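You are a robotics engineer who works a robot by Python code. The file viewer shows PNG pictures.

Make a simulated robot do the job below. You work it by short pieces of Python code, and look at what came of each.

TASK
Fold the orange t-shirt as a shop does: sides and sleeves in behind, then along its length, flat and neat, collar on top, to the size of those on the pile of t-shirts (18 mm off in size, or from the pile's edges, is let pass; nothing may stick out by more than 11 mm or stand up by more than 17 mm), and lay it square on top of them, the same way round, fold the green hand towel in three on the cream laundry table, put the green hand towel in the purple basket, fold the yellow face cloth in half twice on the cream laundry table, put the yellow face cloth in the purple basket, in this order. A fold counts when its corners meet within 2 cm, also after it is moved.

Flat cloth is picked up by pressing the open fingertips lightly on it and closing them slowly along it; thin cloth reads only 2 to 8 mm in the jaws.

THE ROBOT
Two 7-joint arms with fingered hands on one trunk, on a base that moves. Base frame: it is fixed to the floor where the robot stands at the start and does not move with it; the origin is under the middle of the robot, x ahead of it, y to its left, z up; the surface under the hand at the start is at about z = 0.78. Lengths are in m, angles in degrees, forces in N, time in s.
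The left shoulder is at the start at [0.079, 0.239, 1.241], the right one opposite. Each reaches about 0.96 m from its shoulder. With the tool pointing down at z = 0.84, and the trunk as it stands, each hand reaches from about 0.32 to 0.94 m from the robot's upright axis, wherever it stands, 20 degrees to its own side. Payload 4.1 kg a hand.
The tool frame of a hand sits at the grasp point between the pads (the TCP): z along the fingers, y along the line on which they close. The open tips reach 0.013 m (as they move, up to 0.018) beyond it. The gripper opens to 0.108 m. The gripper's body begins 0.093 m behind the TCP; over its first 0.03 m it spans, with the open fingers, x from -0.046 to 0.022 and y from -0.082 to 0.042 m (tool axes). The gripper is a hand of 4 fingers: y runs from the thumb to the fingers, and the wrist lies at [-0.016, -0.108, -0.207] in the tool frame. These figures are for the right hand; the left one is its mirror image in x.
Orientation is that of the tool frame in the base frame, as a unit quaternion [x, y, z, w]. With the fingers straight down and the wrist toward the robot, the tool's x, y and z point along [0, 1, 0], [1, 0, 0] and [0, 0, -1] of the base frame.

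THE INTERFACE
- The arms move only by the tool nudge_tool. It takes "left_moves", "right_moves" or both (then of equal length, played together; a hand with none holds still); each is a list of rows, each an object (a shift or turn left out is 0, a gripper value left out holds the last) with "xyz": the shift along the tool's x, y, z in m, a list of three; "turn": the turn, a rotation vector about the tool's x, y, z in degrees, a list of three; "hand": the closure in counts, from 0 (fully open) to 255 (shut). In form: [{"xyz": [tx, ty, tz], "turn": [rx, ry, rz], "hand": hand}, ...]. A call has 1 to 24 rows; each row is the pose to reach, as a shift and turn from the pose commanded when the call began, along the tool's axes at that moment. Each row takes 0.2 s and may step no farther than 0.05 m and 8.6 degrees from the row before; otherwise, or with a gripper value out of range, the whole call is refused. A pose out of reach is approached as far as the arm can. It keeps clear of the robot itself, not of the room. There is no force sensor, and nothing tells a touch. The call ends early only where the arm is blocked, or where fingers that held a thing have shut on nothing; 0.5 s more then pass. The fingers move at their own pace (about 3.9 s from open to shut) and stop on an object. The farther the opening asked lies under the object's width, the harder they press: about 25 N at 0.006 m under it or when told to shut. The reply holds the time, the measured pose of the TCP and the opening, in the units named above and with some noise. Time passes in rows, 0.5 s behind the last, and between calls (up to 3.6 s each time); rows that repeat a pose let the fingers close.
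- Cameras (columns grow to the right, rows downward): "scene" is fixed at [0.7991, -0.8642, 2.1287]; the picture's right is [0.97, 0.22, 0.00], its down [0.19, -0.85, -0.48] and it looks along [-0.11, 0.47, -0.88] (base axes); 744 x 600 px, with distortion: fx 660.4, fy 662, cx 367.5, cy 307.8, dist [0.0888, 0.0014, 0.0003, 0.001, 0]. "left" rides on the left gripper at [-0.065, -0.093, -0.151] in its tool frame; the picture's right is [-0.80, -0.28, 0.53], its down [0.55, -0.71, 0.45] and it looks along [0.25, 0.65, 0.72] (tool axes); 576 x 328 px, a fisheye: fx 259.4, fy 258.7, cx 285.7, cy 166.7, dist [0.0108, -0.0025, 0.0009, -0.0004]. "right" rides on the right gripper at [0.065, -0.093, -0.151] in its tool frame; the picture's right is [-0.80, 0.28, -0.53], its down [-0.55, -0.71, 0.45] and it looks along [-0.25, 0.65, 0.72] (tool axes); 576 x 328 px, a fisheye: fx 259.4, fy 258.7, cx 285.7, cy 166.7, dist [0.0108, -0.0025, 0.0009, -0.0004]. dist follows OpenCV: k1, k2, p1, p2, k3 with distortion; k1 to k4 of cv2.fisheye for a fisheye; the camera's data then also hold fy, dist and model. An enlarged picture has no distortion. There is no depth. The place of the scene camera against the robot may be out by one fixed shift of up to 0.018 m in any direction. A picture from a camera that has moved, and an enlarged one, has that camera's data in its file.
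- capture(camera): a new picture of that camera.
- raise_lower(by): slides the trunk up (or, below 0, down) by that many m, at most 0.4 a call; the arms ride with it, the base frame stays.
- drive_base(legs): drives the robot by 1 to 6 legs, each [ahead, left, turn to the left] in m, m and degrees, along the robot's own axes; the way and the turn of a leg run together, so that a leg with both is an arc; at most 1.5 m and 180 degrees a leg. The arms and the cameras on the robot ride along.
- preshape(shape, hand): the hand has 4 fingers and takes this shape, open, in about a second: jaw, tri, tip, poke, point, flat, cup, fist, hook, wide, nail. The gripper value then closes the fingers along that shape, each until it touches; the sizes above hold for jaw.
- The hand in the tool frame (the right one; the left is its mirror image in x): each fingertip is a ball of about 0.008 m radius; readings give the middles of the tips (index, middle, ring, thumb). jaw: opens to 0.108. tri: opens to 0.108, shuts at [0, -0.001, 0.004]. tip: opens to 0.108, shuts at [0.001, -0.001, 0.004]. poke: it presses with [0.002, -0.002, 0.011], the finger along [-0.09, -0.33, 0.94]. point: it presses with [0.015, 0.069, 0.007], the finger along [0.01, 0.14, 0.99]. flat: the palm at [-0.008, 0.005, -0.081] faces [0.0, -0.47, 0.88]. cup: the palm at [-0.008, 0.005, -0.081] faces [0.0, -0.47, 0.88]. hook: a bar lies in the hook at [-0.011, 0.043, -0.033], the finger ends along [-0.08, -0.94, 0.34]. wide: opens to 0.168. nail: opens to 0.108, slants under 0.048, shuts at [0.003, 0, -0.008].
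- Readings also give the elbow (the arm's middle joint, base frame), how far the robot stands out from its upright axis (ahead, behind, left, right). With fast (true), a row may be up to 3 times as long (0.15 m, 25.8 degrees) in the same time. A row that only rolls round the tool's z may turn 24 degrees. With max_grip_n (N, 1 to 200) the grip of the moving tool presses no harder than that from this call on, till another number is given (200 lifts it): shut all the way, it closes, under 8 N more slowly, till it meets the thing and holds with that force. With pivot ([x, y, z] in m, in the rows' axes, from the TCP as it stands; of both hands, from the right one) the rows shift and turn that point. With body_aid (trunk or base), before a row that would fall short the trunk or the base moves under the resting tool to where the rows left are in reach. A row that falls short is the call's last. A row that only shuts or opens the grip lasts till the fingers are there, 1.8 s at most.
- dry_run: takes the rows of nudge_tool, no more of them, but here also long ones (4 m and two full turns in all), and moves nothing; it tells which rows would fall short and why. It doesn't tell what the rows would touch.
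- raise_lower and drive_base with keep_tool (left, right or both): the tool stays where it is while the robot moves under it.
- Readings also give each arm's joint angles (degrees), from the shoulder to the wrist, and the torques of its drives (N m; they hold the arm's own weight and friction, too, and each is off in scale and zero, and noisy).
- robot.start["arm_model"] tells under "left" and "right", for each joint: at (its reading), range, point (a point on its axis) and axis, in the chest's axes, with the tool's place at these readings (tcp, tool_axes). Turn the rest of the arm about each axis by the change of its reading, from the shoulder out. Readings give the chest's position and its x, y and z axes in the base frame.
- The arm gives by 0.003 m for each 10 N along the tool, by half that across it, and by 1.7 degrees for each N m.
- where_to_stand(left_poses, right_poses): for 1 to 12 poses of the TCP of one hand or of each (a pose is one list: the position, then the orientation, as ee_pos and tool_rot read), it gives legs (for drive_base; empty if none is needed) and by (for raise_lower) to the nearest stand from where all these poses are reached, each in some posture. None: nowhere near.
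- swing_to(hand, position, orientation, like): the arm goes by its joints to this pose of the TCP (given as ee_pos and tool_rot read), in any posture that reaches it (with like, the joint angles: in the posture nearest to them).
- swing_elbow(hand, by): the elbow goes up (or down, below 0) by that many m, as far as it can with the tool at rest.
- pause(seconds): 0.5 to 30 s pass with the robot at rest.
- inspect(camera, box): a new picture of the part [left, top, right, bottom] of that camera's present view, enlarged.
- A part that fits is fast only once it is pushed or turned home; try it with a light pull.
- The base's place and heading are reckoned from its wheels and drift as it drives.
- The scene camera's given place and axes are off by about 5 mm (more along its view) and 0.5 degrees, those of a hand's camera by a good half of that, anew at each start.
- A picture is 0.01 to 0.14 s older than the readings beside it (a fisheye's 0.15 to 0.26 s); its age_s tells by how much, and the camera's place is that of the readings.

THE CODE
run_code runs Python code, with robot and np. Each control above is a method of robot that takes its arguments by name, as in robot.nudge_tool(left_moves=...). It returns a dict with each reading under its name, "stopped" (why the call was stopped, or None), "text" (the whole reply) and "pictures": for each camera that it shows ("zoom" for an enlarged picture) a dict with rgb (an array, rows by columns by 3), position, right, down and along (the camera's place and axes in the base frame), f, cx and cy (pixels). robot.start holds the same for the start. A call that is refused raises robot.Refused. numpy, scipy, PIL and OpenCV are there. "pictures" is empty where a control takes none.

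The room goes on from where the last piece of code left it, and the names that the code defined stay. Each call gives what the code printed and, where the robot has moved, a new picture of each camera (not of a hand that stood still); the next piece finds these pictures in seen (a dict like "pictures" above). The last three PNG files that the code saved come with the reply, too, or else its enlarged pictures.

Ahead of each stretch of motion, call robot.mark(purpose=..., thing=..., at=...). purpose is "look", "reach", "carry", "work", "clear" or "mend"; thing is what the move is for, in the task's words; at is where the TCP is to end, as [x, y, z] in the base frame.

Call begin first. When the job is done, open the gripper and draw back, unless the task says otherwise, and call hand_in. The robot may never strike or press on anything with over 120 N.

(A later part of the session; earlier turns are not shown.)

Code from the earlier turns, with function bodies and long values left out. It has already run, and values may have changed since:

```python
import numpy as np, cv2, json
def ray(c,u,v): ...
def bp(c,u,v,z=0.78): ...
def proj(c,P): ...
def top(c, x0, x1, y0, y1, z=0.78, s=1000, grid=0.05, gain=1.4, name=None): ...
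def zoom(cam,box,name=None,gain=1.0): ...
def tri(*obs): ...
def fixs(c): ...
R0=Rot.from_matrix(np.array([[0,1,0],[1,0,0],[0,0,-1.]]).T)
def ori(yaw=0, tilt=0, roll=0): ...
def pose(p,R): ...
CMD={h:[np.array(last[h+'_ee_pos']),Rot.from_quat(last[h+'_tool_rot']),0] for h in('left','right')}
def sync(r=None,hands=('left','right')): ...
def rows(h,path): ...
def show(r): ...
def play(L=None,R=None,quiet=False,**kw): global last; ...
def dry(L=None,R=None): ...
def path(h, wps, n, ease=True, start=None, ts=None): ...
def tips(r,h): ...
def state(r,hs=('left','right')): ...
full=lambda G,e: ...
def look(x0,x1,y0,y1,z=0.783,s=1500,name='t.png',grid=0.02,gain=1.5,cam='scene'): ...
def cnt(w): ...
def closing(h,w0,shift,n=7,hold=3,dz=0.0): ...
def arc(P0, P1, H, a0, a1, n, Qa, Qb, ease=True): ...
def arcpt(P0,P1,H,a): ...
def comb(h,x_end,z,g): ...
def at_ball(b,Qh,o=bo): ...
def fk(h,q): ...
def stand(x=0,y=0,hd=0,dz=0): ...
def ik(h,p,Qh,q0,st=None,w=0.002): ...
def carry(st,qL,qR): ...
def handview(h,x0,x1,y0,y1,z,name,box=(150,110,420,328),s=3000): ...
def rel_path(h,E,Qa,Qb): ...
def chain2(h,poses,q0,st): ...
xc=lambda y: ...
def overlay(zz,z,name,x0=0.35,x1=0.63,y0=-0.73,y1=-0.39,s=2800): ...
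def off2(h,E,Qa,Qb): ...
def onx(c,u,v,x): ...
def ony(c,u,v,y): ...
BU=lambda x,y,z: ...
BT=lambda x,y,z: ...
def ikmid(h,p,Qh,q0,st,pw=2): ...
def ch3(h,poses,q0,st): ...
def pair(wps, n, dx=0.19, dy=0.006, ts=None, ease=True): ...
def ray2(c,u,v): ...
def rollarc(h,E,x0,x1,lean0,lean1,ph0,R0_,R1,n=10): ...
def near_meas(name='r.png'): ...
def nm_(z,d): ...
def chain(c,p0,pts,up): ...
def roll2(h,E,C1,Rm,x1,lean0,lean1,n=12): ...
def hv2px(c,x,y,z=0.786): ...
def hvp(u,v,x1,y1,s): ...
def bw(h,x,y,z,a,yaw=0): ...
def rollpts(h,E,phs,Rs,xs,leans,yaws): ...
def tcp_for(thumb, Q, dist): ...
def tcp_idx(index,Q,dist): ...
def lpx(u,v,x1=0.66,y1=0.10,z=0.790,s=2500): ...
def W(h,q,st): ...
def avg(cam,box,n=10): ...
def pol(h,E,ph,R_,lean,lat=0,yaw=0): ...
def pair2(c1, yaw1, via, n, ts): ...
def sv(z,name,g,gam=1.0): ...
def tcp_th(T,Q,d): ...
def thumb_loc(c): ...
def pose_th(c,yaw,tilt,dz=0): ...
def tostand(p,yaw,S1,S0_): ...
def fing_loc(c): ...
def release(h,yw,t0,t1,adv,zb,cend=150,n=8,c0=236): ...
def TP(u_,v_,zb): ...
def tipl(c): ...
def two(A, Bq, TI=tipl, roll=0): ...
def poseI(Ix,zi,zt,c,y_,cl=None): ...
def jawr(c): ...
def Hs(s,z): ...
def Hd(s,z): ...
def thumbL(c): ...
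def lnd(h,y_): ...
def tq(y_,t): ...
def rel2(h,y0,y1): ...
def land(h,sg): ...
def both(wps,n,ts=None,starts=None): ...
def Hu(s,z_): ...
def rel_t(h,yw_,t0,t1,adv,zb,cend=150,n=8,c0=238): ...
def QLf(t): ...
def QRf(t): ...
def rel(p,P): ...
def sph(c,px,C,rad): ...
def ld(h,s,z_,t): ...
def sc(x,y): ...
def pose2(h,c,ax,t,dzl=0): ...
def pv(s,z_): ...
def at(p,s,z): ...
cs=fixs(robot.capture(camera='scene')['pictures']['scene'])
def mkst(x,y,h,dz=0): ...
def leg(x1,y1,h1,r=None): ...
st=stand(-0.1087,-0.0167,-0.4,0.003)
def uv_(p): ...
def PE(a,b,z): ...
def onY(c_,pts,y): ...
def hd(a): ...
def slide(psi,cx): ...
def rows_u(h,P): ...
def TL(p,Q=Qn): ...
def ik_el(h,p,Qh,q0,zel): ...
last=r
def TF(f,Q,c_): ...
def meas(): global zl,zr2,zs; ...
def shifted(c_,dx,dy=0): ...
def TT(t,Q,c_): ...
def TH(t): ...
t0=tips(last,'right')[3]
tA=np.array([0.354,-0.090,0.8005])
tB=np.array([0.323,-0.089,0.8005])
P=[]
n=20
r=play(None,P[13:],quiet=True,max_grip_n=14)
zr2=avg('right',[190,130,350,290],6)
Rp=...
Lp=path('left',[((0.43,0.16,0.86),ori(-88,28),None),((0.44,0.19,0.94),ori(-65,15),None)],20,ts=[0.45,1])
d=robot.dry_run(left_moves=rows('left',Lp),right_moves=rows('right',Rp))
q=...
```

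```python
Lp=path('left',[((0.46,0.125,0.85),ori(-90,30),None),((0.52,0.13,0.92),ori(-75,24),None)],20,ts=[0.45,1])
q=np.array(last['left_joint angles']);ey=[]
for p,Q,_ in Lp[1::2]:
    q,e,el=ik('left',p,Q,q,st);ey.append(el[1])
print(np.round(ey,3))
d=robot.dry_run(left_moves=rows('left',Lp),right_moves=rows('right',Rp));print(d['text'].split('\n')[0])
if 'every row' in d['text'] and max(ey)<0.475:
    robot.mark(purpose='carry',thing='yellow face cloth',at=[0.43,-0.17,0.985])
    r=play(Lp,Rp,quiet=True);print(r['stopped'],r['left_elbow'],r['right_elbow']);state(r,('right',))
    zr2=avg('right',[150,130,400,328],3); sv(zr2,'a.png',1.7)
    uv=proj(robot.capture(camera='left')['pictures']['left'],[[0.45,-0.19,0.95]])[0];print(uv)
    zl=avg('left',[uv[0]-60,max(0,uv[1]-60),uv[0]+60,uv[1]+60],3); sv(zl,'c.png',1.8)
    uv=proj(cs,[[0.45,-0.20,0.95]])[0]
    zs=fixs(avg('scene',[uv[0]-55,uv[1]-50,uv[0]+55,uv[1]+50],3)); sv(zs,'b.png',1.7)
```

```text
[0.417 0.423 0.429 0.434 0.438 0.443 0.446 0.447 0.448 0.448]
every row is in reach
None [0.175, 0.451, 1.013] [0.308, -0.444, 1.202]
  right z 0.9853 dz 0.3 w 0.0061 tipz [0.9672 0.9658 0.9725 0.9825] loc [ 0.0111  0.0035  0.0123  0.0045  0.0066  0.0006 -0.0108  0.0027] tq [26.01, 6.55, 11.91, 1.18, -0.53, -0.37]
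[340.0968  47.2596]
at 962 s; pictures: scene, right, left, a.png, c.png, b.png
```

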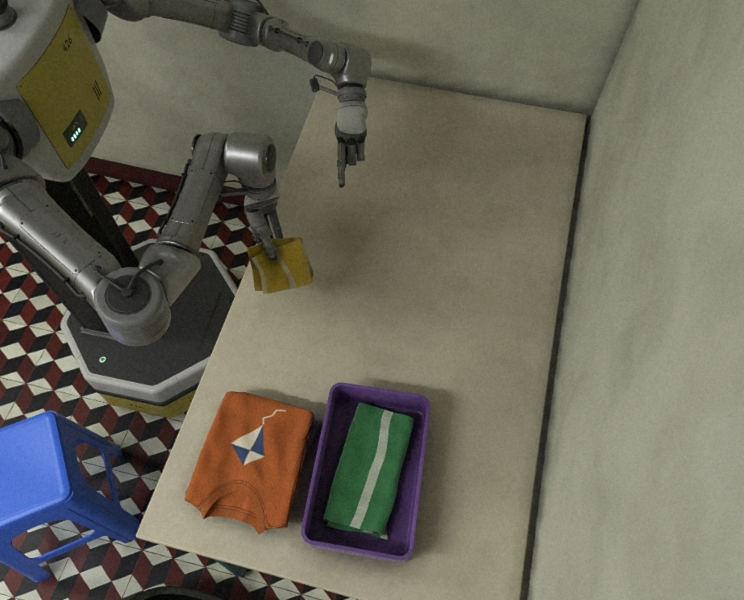

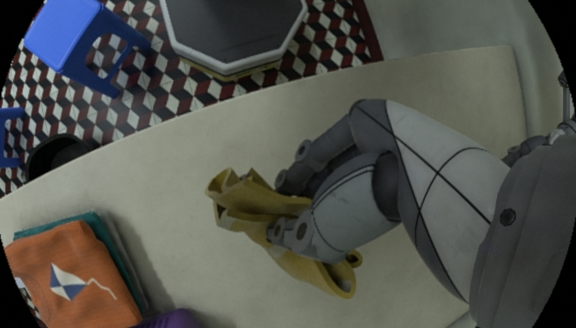

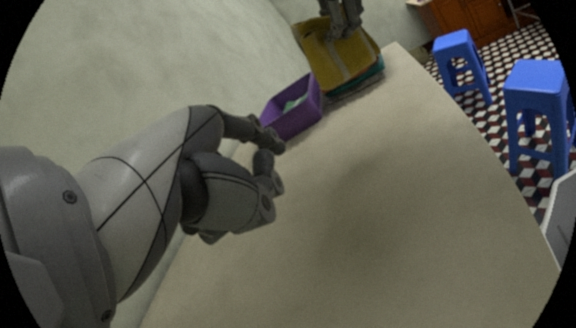

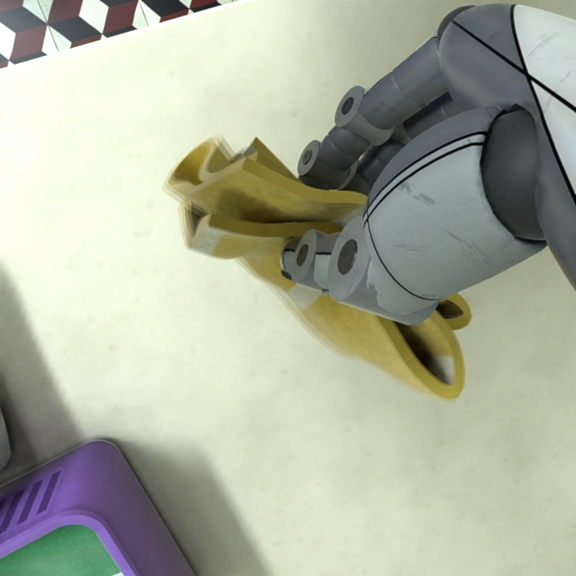

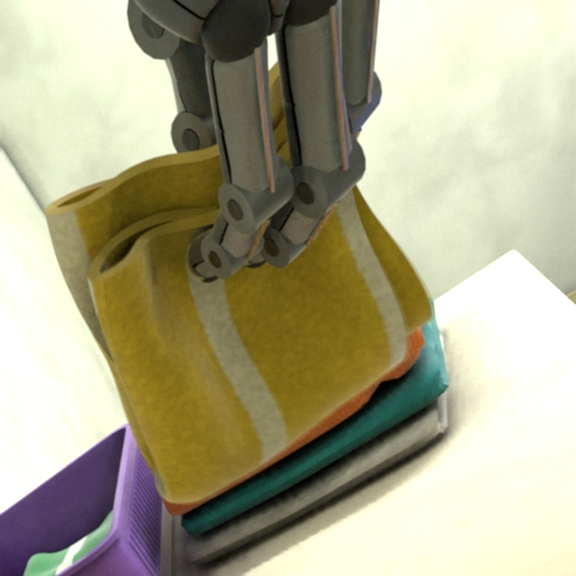

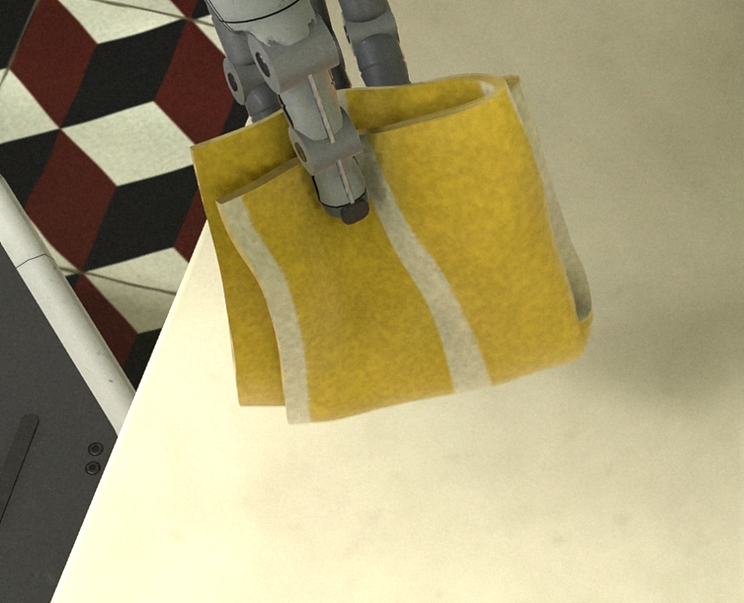

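```python
robot.mark(purpose='carry',thing='yellow face cloth',at=[0.66,-0.25,0.985])
r=robot.drive_base(legs=[leg(0.12,-0.095,0)]);last=r
print(r['stopped'],r['robot x, y, heading']);sync(r);state(r,('right',))
bx,by,bh=r['robot x, y, heading'];st=stand(bx,by,bh,r['chest position'][2]-1.238)
for h in CMD:print(h,CMD[h][0],(CMD[h][1]*R0.inv()).as_euler('ZXY',degrees=True))
zr=handview('right',0.58,0.86,-0.70,-0.33,0.802,'a.png',box=(0,100,330,328),s=2200)
z=look(0.58,0.86,-0.70,-0.33,z=0.802,s=2200,name='b.png',gain=1.6)
zl=avg('left',[250,0,400,150],3); sv(zl,'c.png',1.8)
```

```text
None [0.1208, -0.094, -0.5]
  right z 0.9856 dz 0.0 w 0.0038 tipz [0.9663 0.9661 0.9736 0.9828] loc [ 0.0112  0.005   0.0118  0.0049  0.0049  0.0011 -0.0108  0.0027] tq [26.12, 7.52, 12.2, 0.91, -0.51, -0.31]
left [0.7508 0.0542 0.9201] [-74.7834  -0.3079 -24.0757]
right [ 0.6634 -0.2457  0.9856] [125.6551  -0.273   42.0591]
at 965 s; pictures: scene, right, left, a.png, b.png, c.png
```

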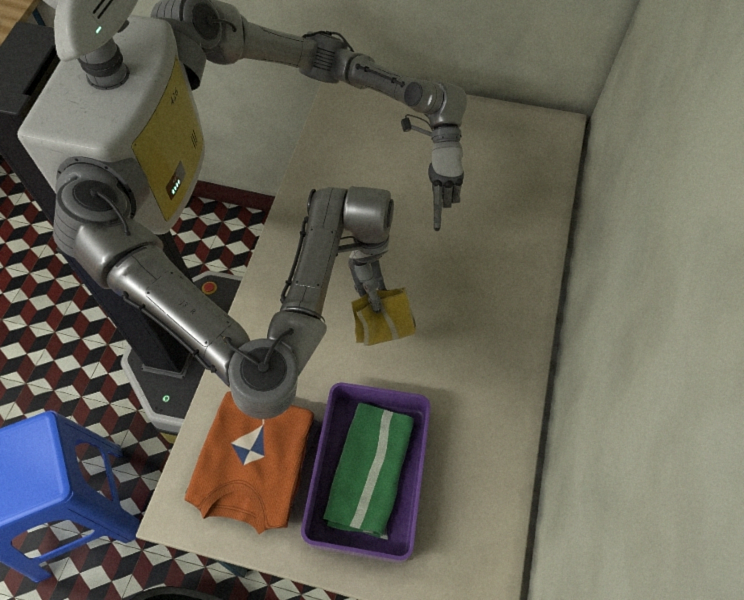

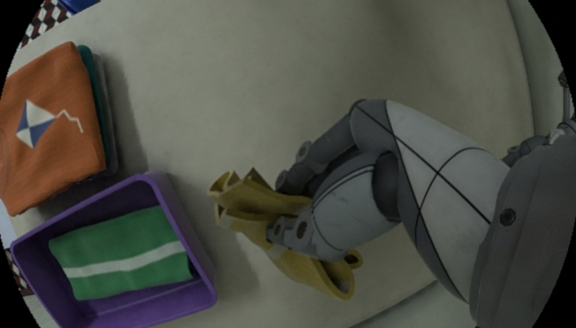

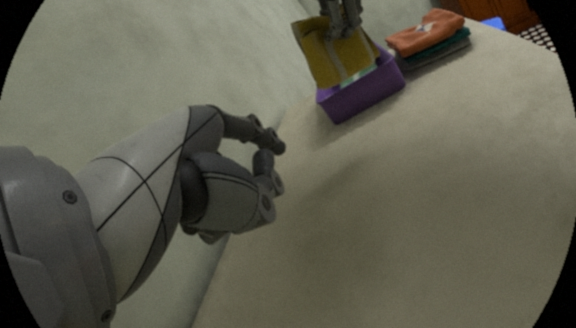

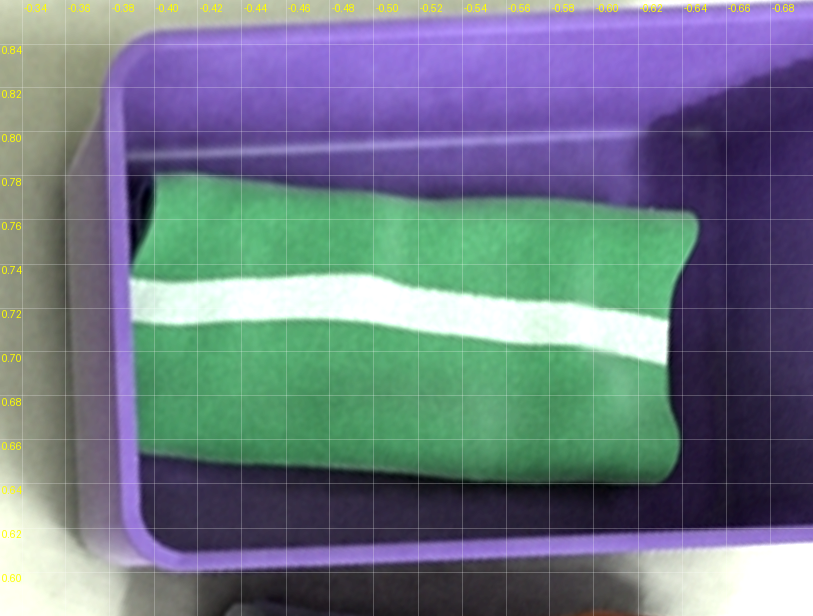

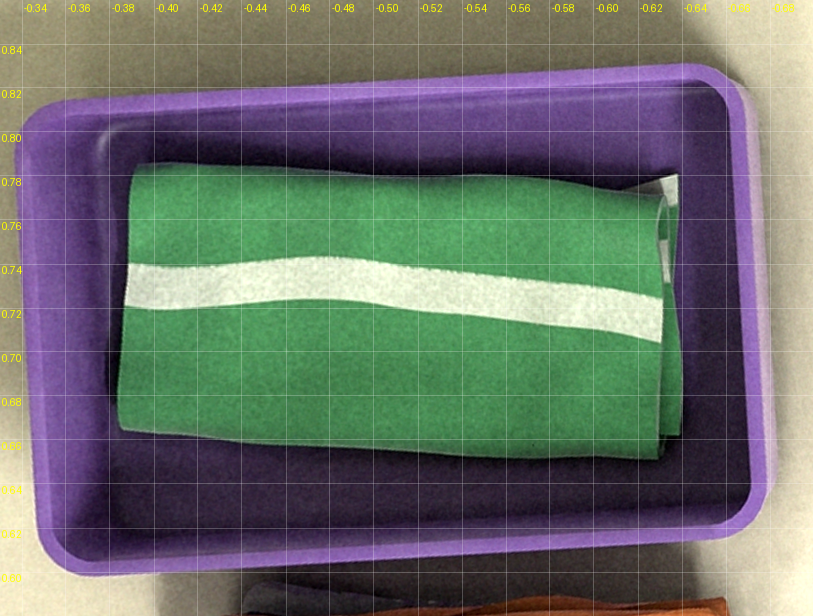

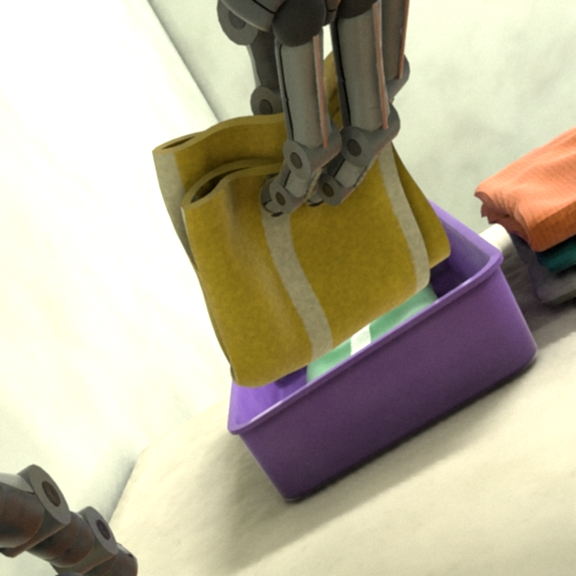

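```python
Rp=path('right',[((0.69,-0.37,1.0),ori(112,-45),None),((0.705,-0.49,0.985),ori(99,-48),None),((0.708,-0.56,0.932),ori(95,-50),None)],16,ts=[0.36,0.68,1])
land=[((0.708,-0.552,0.90),ori(95,-52),None),((0.708,-0.533,0.873),ori(95,-53),None),((0.708,-0.508,0.845),ori(95,-52),None),((0.708,-0.487,0.827),ori(95,-50),None)]
d=robot.dry_run(right_moves=rows('right',Rp+land+[((0.708,-0.45,0.84),ori(95,-45),None)]));print(d['text'].split('\n')[0])
q=np.array(last['right_joint angles'])
for p,Q,_ in Rp[3::4]+land[-1:]:
    q,e,el=ik('right',p,Q,q,st);print('  R',np.round(q),round(e,3),el.round(3))
if 'every row' in d['text']:
    robot.mark(purpose='carry',thing='yellow face cloth',at=[0.708,-0.487,0.827])
    r=play(None,Rp,quiet=True);print(r['stopped'],r['right_elbow']);state(r,('right',))
    zr=handview('right',0.58,0.86,-0.70,-0.33,0.802,'a.png',box=(100,80,420,328),s=2200)
    uv=proj(cs,[[0.715,-0.55,0.86]])[0]
    zs=fixs(avg('scene',[uv[0]-70,uv[1]-70,uv[0]+70,uv[1]+60],2)); sv(zs,'b.png',1.7)
    zr2=avg('right',[150,130,400,328],2); sv(zr2,'c.png',1.7)
```

```text
every row is in reach
  R [ 69.  54. -66. 122.  80. -96. -38.] 0.0 [ 0.514 -0.56   1.216]
  R [ 66.  64. -66. 117.  79. -94. -41.] 0.0 [ 0.47  -0.611  1.23 ]
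  R [ 62.  69. -67. 110.  76. -90. -44.] 0.0 [ 0.437 -0.638  1.229]
  R [ 58.  70. -69. 105.  72. -86. -46.] 0.0 [ 0.427 -0.644  1.214]
  R [ 53.  57. -74. 101.  63. -83. -38.] 0.0 [ 0.459 -0.601  1.143]
None [0.426, -0.651, 1.213]
  right z 0.9318 dz -0.2 w 0.0038 tipz [0.912  0.9116 0.9194 0.9303] loc [ 0.0112  0.005   0.0118  0.0049  0.0049  0.0011 -0.0108  0.0027] tq [24.37, 13.41, 12.52, 0.38, -0.53, -0.5]
at 970 s; pictures: scene, right, a.png, b.png, c.png
```

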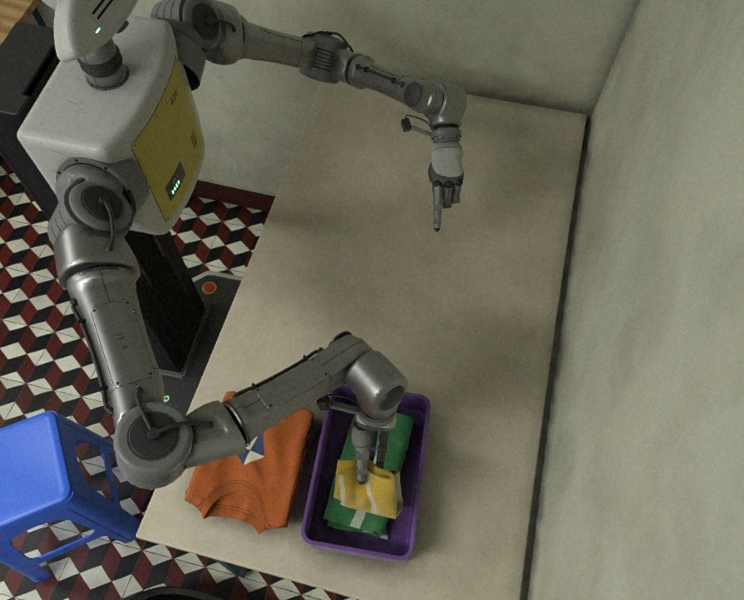

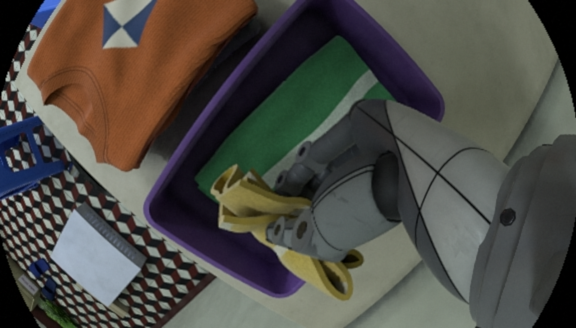

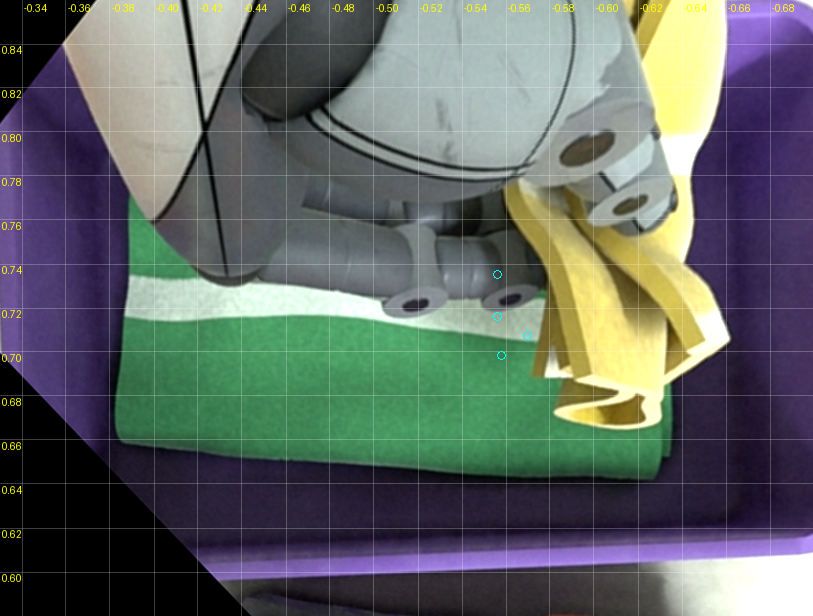

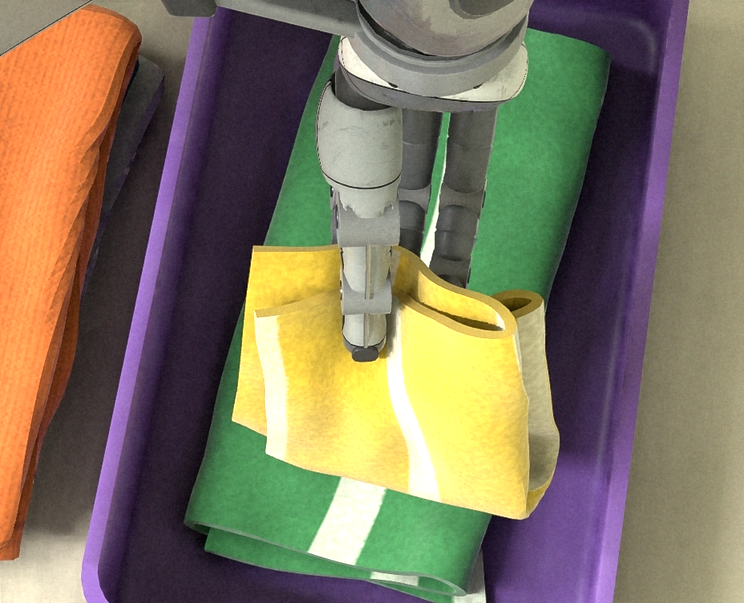

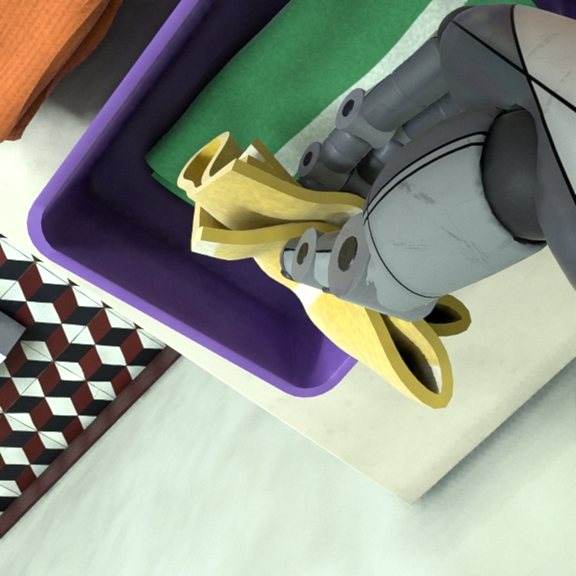

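```python
print(CMD)
print(land)
z=robot.capture(camera='scene')
from PIL import Image
Image.fromarray(z['pictures']['scene']['rgb']).save('s0.png')
z=robot.capture(camera='right')
Image.fromarray(z['pictures']['right']['rgb']).save('r0.png')
print(z['text'][:1500])
```

```text
{'left': [array([0.7508, 0.0542, 0.9201]), Rotation.from_matrix(array([[ 0.9649,  0.2418,  0.1023],
                            [ 0.2625, -0.8804, -0.3949],
                            [-0.0054,  0.4079, -0.913 ]])), 0], 'right': [array([ 0.708, -0.56 ,  0.932]), Rotation.from_matrix(array([[-0.9962, -0.056 ,  0.0668],
                            [-0.0872,  0.6403, -0.7631],
                            [-0.    , -0.766 , -0.6428]])), 255]}
[((0.708, -0.552, 0.9), Rotation.from_matrix(array([[-0.9962, -0.0537,  0.0687],
                            [-0.0872,  0.6133, -0.785 ],
                            [ 0.    , -0.788 , -0.6157]])), None), ((0.708, -0.533, 0.873), Rotation.from_matrix(array([[-0.9962, -0.0525,  0.0696],
                            [-0.0872,  0.5995, -0.7956],
                            [ 0.    , -0.7986, -0.6018]])), None), ((0.708, -0.508, 0.845), Rotation.from_matrix(array([[-0.9962, -0.0537,  0.0687],
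                            [-0.0872,  0.6133, -0.785 ],
                            [ 0.    , -0.788 , -0.6157]])), None), ((0.708, -0.487, 0.827), Rotation.from_matrix(array([[-0.9962, -0.056 ,  0.0668],
                            [-0.0872,  0.6403, -0.7631],
                            [ 0.    , -0.766 , -0.6428]])), None)]
taken
at 970 s; pictures: s0.png, r0.png
```

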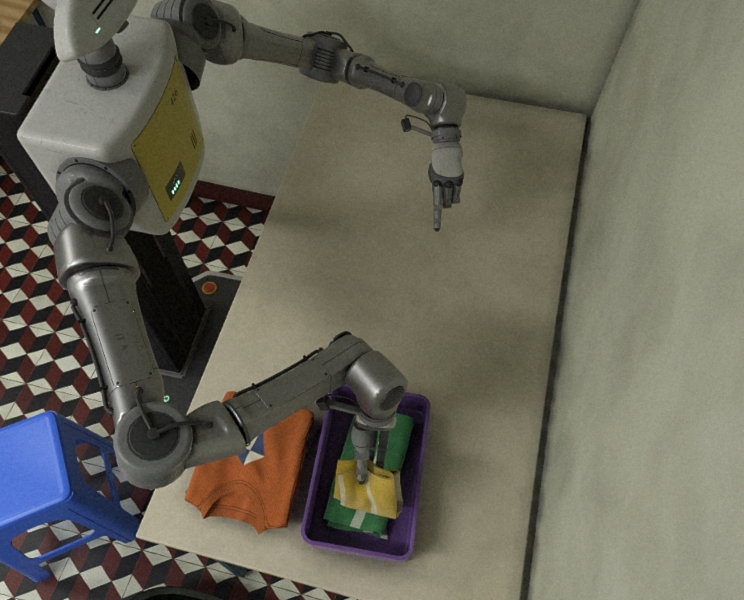

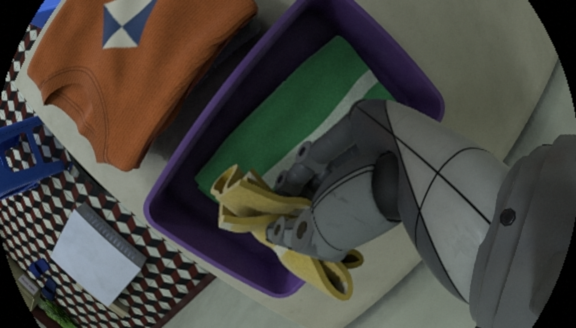

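```python
robot.mark(purpose='carry',thing='yellow face cloth',at=[0.708,-0.487,0.827])
P=path('right',land,14)
r=play(R=P)
z=avg('scene',(310,410,440,560),6);sv(z,'a.png',1.6)
z=avg('right',(150,100,420,328),6);sv(z,'b.png',1.8)
```

```text
left [0.751, 0.0535, 0.9201] err mm [ 0.2 -0.7  0. ] rot [0.1 0.  0.1] w 0.1037 elbow [0.404, 0.372, 1.013]
right [0.7079, -0.4876, 0.827] err mm [-0.1 -0.6  0. ] rot [-0.2 -0.2 -0.1] w 0.0038 elbow [0.459, -0.608, 1.143]
t 972.9 out [0.67, 0.29, 0.56, 0.58] chest [0.1288, -0.0988, 1.2419]
at 973 s; pictures: scene, right, a.png, b.png
```

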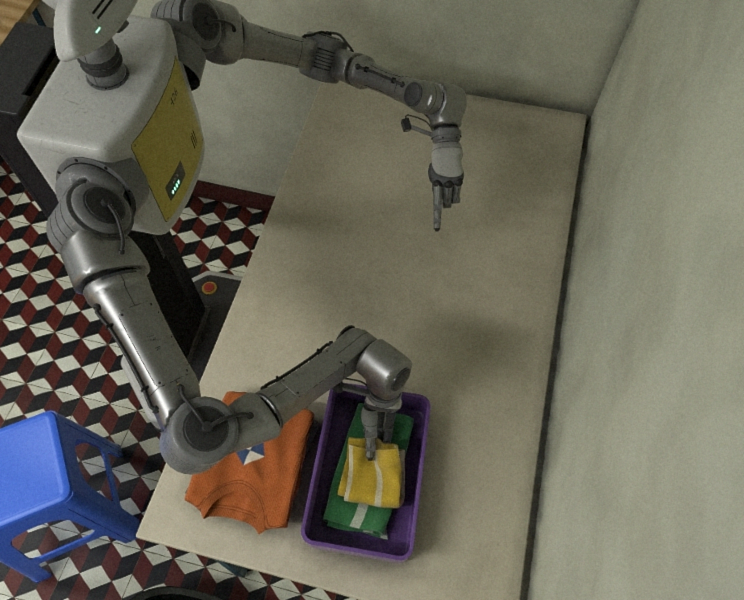

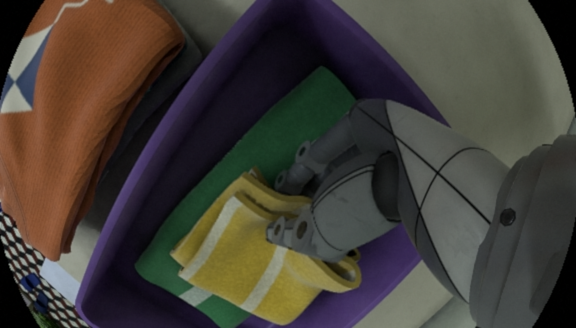

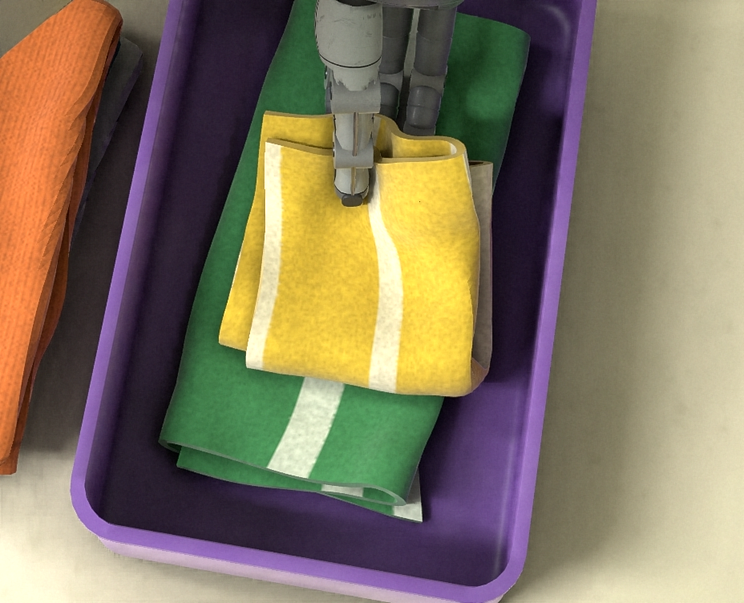

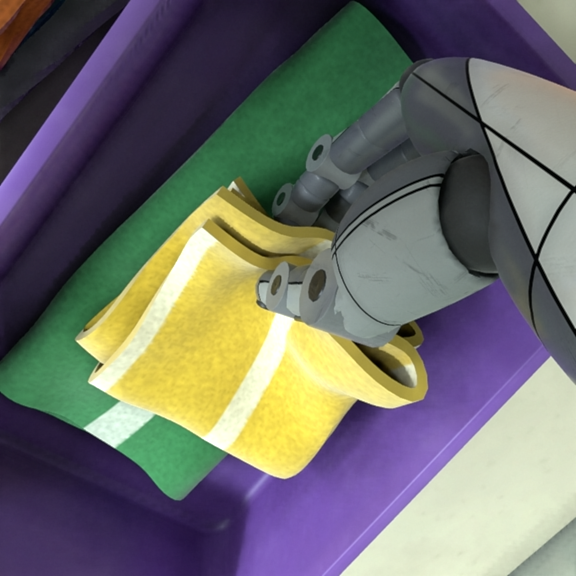

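```python
P=release('right',95,-50,-36,-0.040,0.8085,cend=165,n=8,c0=247)
for p,Q,c in P:
    f=p+Q.apply(fing_loc(c));t=p+Q.apply(thumb_loc(c));k=p+Q.apply([0,0.06,-0.05]);b=p+Q.apply([0,0.042,-0.093])
    print(np.round(p,4),round(c),'f',np.round(f,4),'t',np.round(t,4),'k',np.round(k,3),'b',np.round(b,3))
print(robot.dry_run(right_moves=rows('right',P))['text'][:400])
```

```text
[ 0.7077 -0.4831  0.8276] 237 f [ 0.7072 -0.4782  0.8162] t [ 0.7082 -0.4938  0.835 ] k [ 0.701 -0.406  0.817] b [ 0.699 -0.386  0.859]
[ 0.7074 -0.48    0.8289] 226 f [ 0.7068 -0.4732  0.8161] t [ 0.7084 -0.4925  0.8374] k [ 0.701 -0.403  0.821] b [ 0.699 -0.385  0.864]
[ 0.7071 -0.4771  0.83  ] 216 f [ 0.7064 -0.4681  0.8161] t [ 0.7086 -0.4913  0.8395] k [ 0.7   -0.399  0.825] b [ 0.699 -0.383  0.869]
[ 0.7069 -0.4742  0.831 ] 206 f [ 0.7059 -0.4631  0.8161] t [ 0.7088 -0.4903  0.8413] k [ 0.7   -0.396  0.83 ] b [ 0.699 -0.382  0.874]
[ 0.7066 -0.4715  0.8318] 196 f [ 0.7055 -0.4581  0.816 ] t [ 0.7091 -0.4895  0.8428] k [ 0.7   -0.394  0.833] b [ 0.699 -0.381  0.878]
[ 0.7064 -0.4688  0.8325] 186 f [ 0.705  -0.4531  0.816 ] t [ 0.7093 -0.4889  0.8441] k [ 0.7   -0.391  0.837] b [ 0.699 -0.38   0.883]
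[ 0.7061 -0.4656  0.8336] 175 f [ 0.7046 -0.4481  0.8159] t [ 0.7095 -0.4874  0.8463] k [ 0.699 -0.388  0.839] b [ 0.698 -0.377  0.884]
[ 0.7058 -0.4623  0.8348] 165 f [ 0.7042 -0.4432  0.8159] t [ 0.7097 -0.4858  0.8487] k [ 0.699 -0.385  0.84 ] b [ 0.698 -0.374  0.885]
every row is in reach
right fingertips at the last pose, as now bent (base frame): [[0.696, -0.458, 0.824], [0.714, -0.455, 0.824], [0.733, -0.456, 0.832], [0.706, -0.474, 0.839]]
at 973 s; pictures: scene
```

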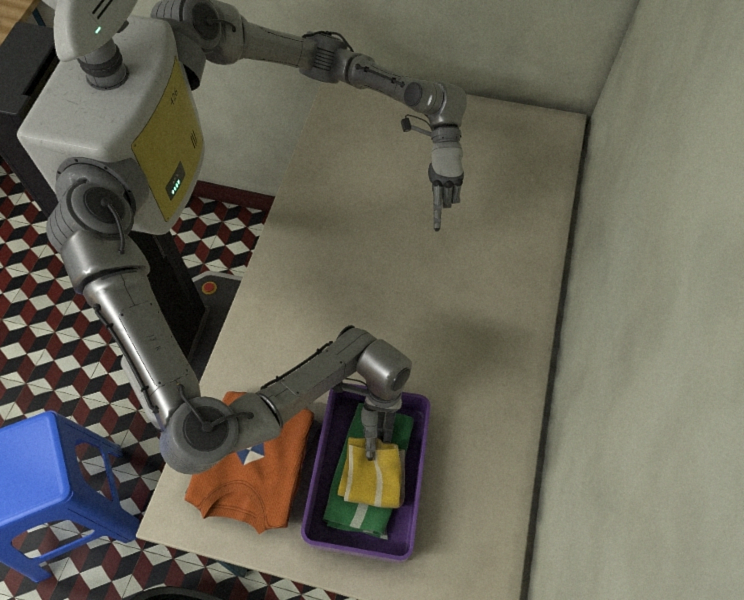

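```python
robot.mark(purpose='clear',thing='yellow face cloth',at=[0.706,-0.462,0.835])
r=play(R=P)
za=avg('scene',(325,420,425,530),8);sv(za,'a.png',1.5)
zb=avg('right',(140,130,400,328),8);sv(zb,'b.png',1.7)
```

```text
left [0.7511, 0.0535, 0.92] err mm [ 0.3 -0.7 -0.1] rot [0. 0. 0.] w 0.1037 elbow [0.404, 0.372, 1.013]
right [0.7054, -0.4623, 0.8348] err mm [-0.4  0.  -0. ] rot [-0.   0.1 -0.1] w 0.0352 elbow [0.445, -0.623, 1.1509]
t 975.1 out [0.67, 0.29, 0.56, 0.6] chest [0.1288, -0.0988, 1.2419]
at 975 s; pictures: scene, right, a.png, b.png
```

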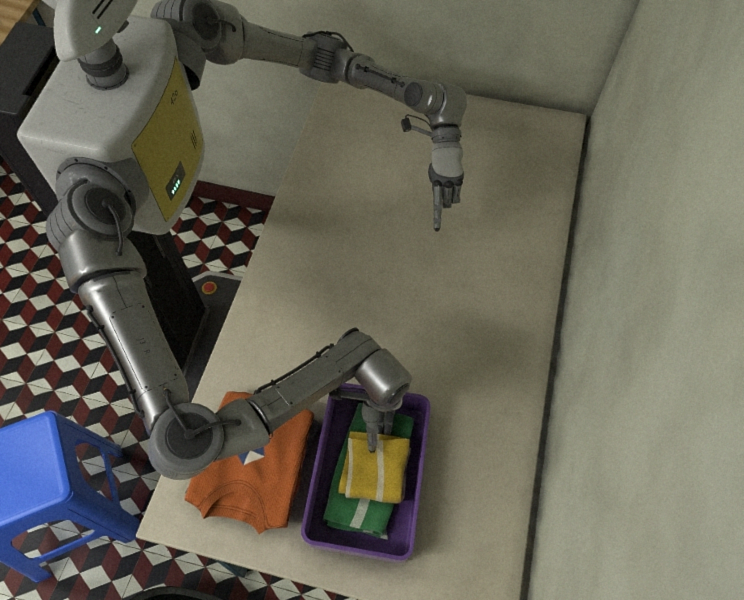

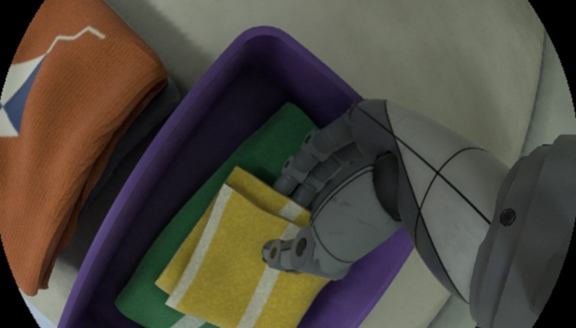

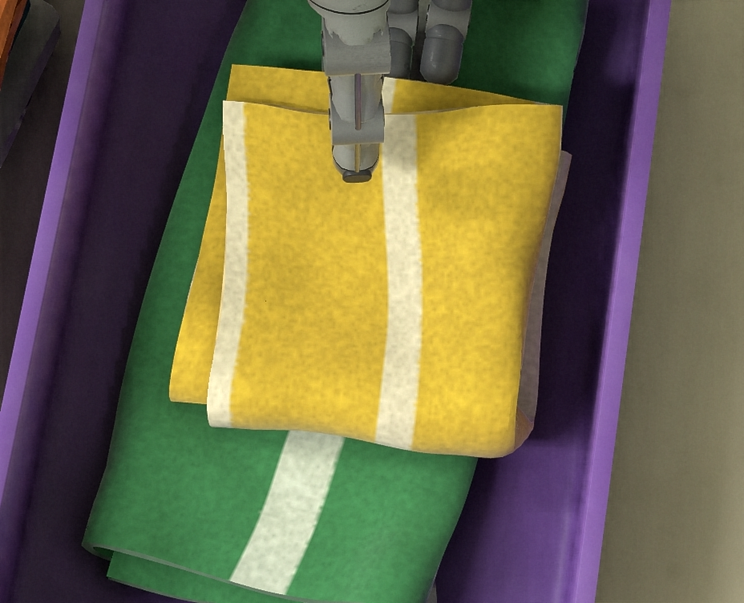

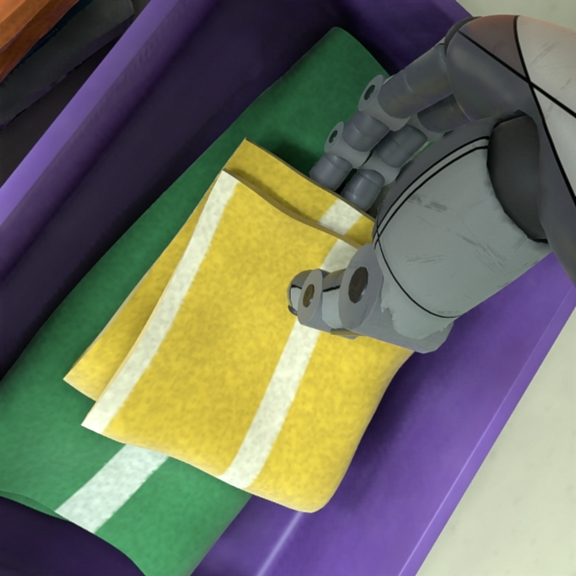

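```python
print(tips(last,'right'))
z1=avg('scene',(340,422,385,452),10);sv(z1,'a.png',1.5)
z2=avg('right',(205,150,301,246),10);sv(z2,'b.png',1.7)
print(proj(fixs(z1),tips(last,'right')));print(proj(z2,tips(last,'right')))
```

```text
[[ 0.6963 -0.4431  0.8153]
 [ 0.7136 -0.4433  0.8156]
 [ 0.7307 -0.4384  0.8194]
 [ 0.7104 -0.4848  0.8482]]
[[440.5023 193.707 ]
 [570.8865 223.3156]
 [709.6818 206.7583]
 [476.1417 448.1761]]
[[472.1322 207.7025]
 [563.3657 282.4004]
 [681.015  330.3248]
 [416.7555 599.2474]]
at 975 s; pictures: a.png, b.png
```

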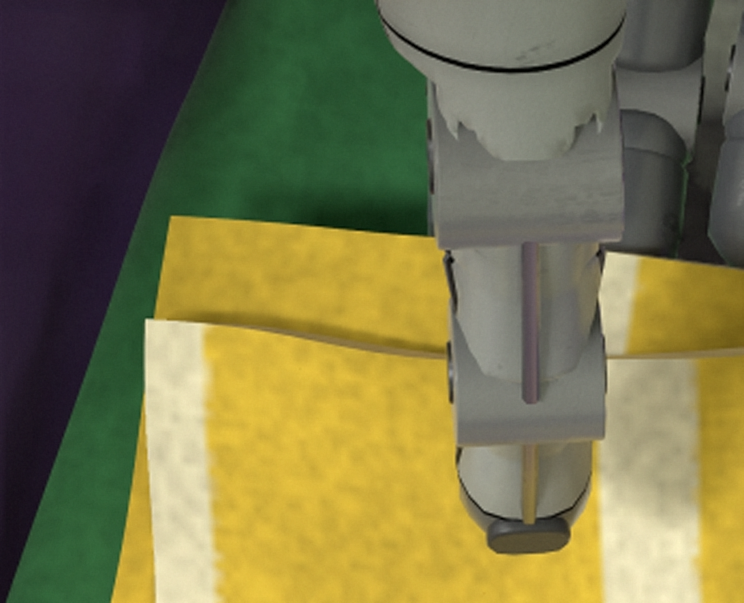

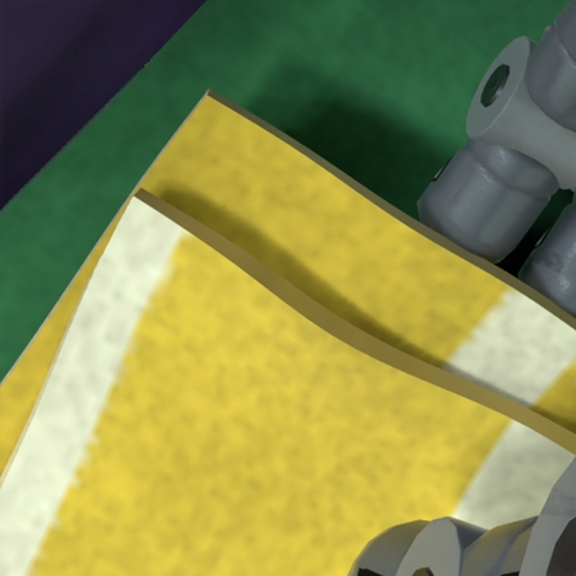

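```python
T=tips(last,'right')
c=fixs(z1);d1=T[3]-bp(c,526,482,T[3][2]);print(d1)
c=fixs(za);d2=T[2]-bp(c,440,62,T[2][2]);print(d2)
d=(d1+d2)/2
c1=shifted(fixs(z1),d[0],d[1]);ca=shifted(fixs(za),d[0],d[1])
t2=tri((c1,171,216),(z2,207,96));b2=tri((c1,146,320),(z2,134,197))
print('t2',t2);print('b2',b2);print(t2[0]-b2[0],np.linalg.norm(t2[0]-b2[0]))
for nm,(u,v),(u2,v2) in [('crestb',(209,424),(82,425)),('crestt',(170,401),(64,379))]:
    print(nm,tri((ca,u,v),(zb,u2,v2)))
for z_ in (0.81,0.82,0.83):print(z_,bp(ca,562,105,z_),bp(ca,571,152,z_-0.015))
print(z2['position'])
```

```text
[-0.007   0.0029  0.    ]
[-0.0071 -0.0012  0.    ]
t2 (array([ 0.657 , -0.4538,  0.8192]), array([0.0007, 0.0007]))
b2 (array([ 0.6575, -0.4693,  0.8234]), array([0.0006, 0.0006]))
[-0.0005  0.0155 -0.0042] 0.016038913435365364
crestb (array([ 0.6787, -0.5828,  0.8184]), array([0.0004, 0.0004]))
crestt (array([ 0.6626, -0.5762,  0.8098]), array([0.0004, 0.0004]))
0.81 [ 0.7775 -0.4394  0.81  ] [ 0.7841 -0.4513  0.795 ]
0.82 [ 0.7776 -0.4426  0.82  ] [ 0.7841 -0.4544  0.805 ]
0.83 [ 0.7777 -0.4459  0.83  ] [ 0.7842 -0.4576  0.815 ]
[ 0.64   -0.4551  1.0117]
at 975 s; pictures: none, as the robot has not moved
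```

```python
z=robot.capture(camera='left')['pictures']['left']
print(z['position']);uv=proj(z,[t2[0],b2[0]]);print(uv)
Image.fromarray(z['rgb']).save('a.png')
u,v=uv[0]
if 0<u<576 and 0<v<328:
    b=[max(0,u-48),max(0,v-30),min(576,u+48),min(328,v+30)]
    z3=avg('left',b,10);sv(z3,'b.png',2.0)
```

```text
[0.6494 0.1783 1.02  ]
[[376.336   73.1276]
 [374.4782  70.2056]]
at 975 s; pictures: a.png, b.png
```

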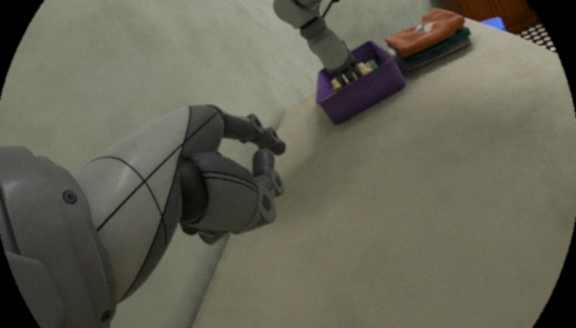

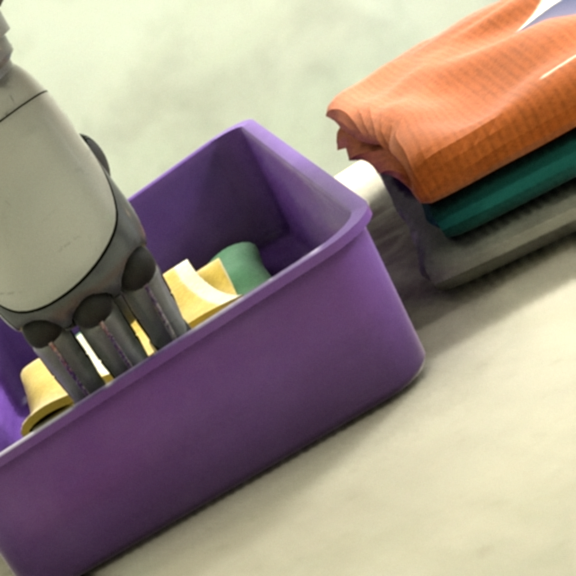

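```python
W=[((0.7055,-0.4575,0.846),ori(95,-34),None),((0.705,-0.452,0.875),ori(95,-37),None),((0.703,-0.42,0.905),ori(95,-46),None),((0.70,-0.35,0.915),ori(95,-58),None)]
P=path('right',W,10)
for p,Q,c in P:
    f=p+Q.apply(fing_loc(165));k=p+Q.apply([0,0.06,-0.05]);b=p+Q.apply([0,0.042,-0.093])
    print(np.round(p,4),'f',np.round(f,4),'k',np.round(k,3),'b',np.round(b,3))
d=robot.dry_run(right_moves=rows('right',P));print(d['text'][:300])
if 'every row' in d['text']:
    robot.mark(purpose='clear',thing='yellow face cloth',at=[0.70,-0.35,0.915])
    r=play(R=P)
    z=robot.capture(camera='right')['pictures']['right'];u,v=proj(z,[t2[0]])[0];print(u,v,z['position'])
    z4=avg('right',(u-30,v-48,u+66,v+48),10);sv(z4,'b.png',1.8)
    za=avg('scene',(315,395,435,545),8);sv(za,'a.png',1.5)
```

```text
[ 0.7056 -0.4582  0.8439] f [ 0.7038 -0.4385  0.8255] k [ 0.699 -0.381  0.851] b [ 0.698 -0.371  0.897]
[ 0.7053 -0.4551  0.8589] f [ 0.7036 -0.4357  0.8402] k [ 0.698 -0.378  0.865] b [ 0.698 -0.367  0.911]
[ 0.705  -0.4515  0.8762] f [ 0.7033 -0.4328  0.8569] k [ 0.698 -0.374  0.88 ] b [ 0.697 -0.362  0.925]
[ 0.7043 -0.4413  0.891 ] f [ 0.7027 -0.4238  0.8705] k [ 0.697 -0.364  0.89 ] b [ 0.696 -0.349  0.934]
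[ 0.7033 -0.4258  0.9026] f [ 0.7019 -0.4097  0.881 ] k [ 0.697 -0.348  0.896] b [ 0.695 -0.331  0.939]
[ 0.7025 -0.4098  0.9078] f [ 0.7012 -0.395   0.8853] k [ 0.696 -0.333  0.897] b [ 0.694 -0.313  0.939]
[ 0.7017 -0.3929  0.9114] f [ 0.7005 -0.3793  0.8881] k [ 0.695 -0.317  0.896] b [ 0.693 -0.295  0.937]
[ 0.701  -0.3763  0.9137] f [ 0.6999 -0.3639  0.8897] k [ 0.694 -0.301  0.895] b [ 0.692 -0.277  0.934]
[ 0.7004 -0.3614  0.9148] f [ 0.6994 -0.35    0.8903] k [ 0.694 -0.287  0.893] b [ 0.692 -0.261  0.931]
[ 0.7   -0.35   0.915] f [ 0.6991 -0.3393  0.8902] k [ 0.694 -0.276  0.891] b [ 0.691 -0.249  0.929]
every row is in reach
right fingertips at the last pose, as now bent (base frame): [[0.691, -0.34, 0.89], [0.709, -0.34, 0.89], [0.727, -0.334, 0.892], [0.703, -0.367, 0.936]]
left [0.7511, 0.0543, 0.9199] err mm [ 0.3  0.1 -0.2] rot [0. 0. 0.] w 0.1037 elbow [0.404, 0.373, 1.012]
right [0.7005, -0.3504, 0.915] err mm [ 0.5 -0.4  0. ] rot [ 0.2 -0.1 -0.2] w 0.0365 elbow [0.535, -0.528, 1.173]
t 978.1 out [0.67, 0.29, 0.56, 0.5] chest [0.1291, -0.098, 1.2411]
193.60234485457977 209.0814200644819 [ 0.629  -0.2786  1.074 ]
at 978 s; pictures: scene, right, b.png, a.png
```

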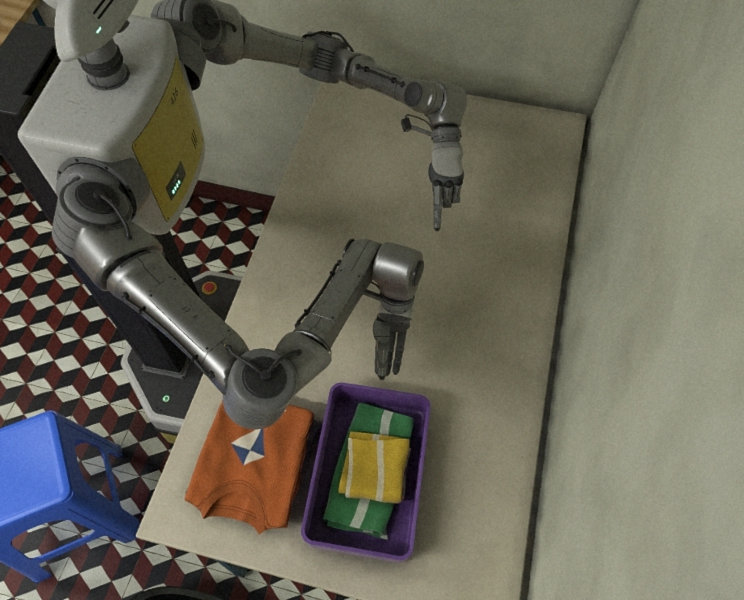

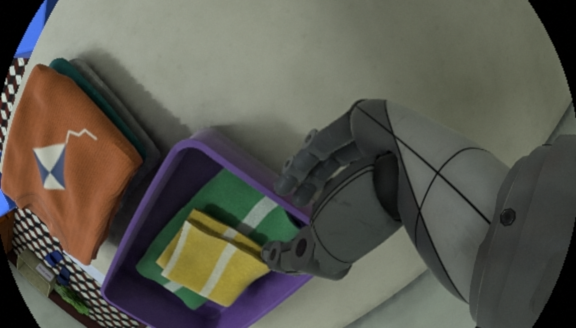

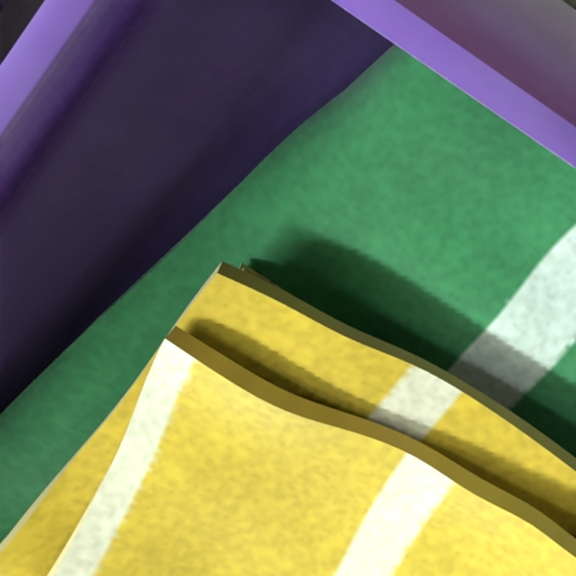

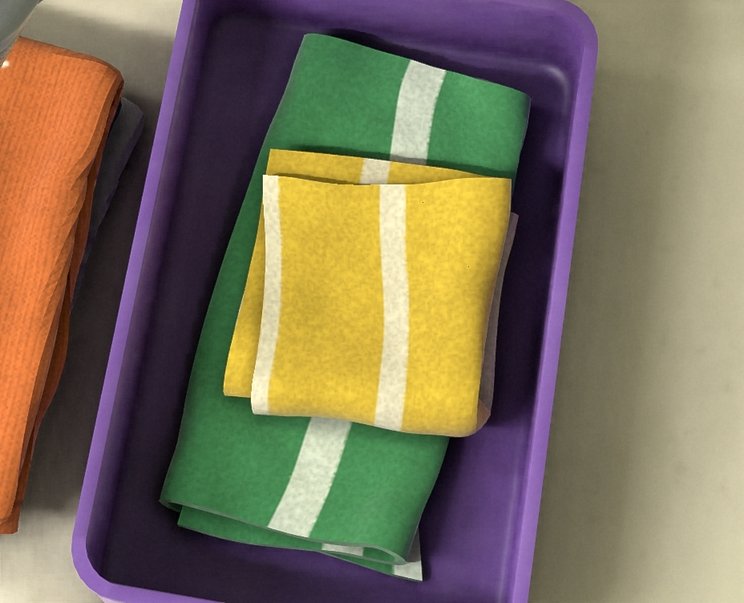

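```python
I=Image.fromarray(np.clip(z4['rgb']*2.6,0,255).astype(np.uint8)).crop((140,220,340,370)).resize((1000,750),Image.BICUBIC);I.save('a.png')
print('t2',tri((z2,207,96),(z4,216,272)))
print('b2',tri((z2,134,197),(z4,163,338)))
print('t2 stripe',tri((z2,508,289),(z4,412,365)))
print('b2 hem',tri((z2,185,236),(z4,195,362)))
# towel features
z5=avg('right',(140,150,320,328),10);sv(z5,'b.png',1.8)
zs=avg('scene',(375,420,420,465),10);sv(zs,'c.png',1.6)
```

```text
t2 (array([ 0.6576, -0.4535,  0.8197]), array([0., 0.]))
b2 (array([ 0.6575, -0.4687,  0.8272]), array([0.0002, 0.0002]))
t2 stripe (array([ 0.7062, -0.4488,  0.8154]), array([0.0013, 0.0013]))
b2 hem (array([ 0.6656, -0.4688,  0.8281]), array([0.0001, 0.0001]))
at 978 s; pictures: a.png, b.png, c.png
```

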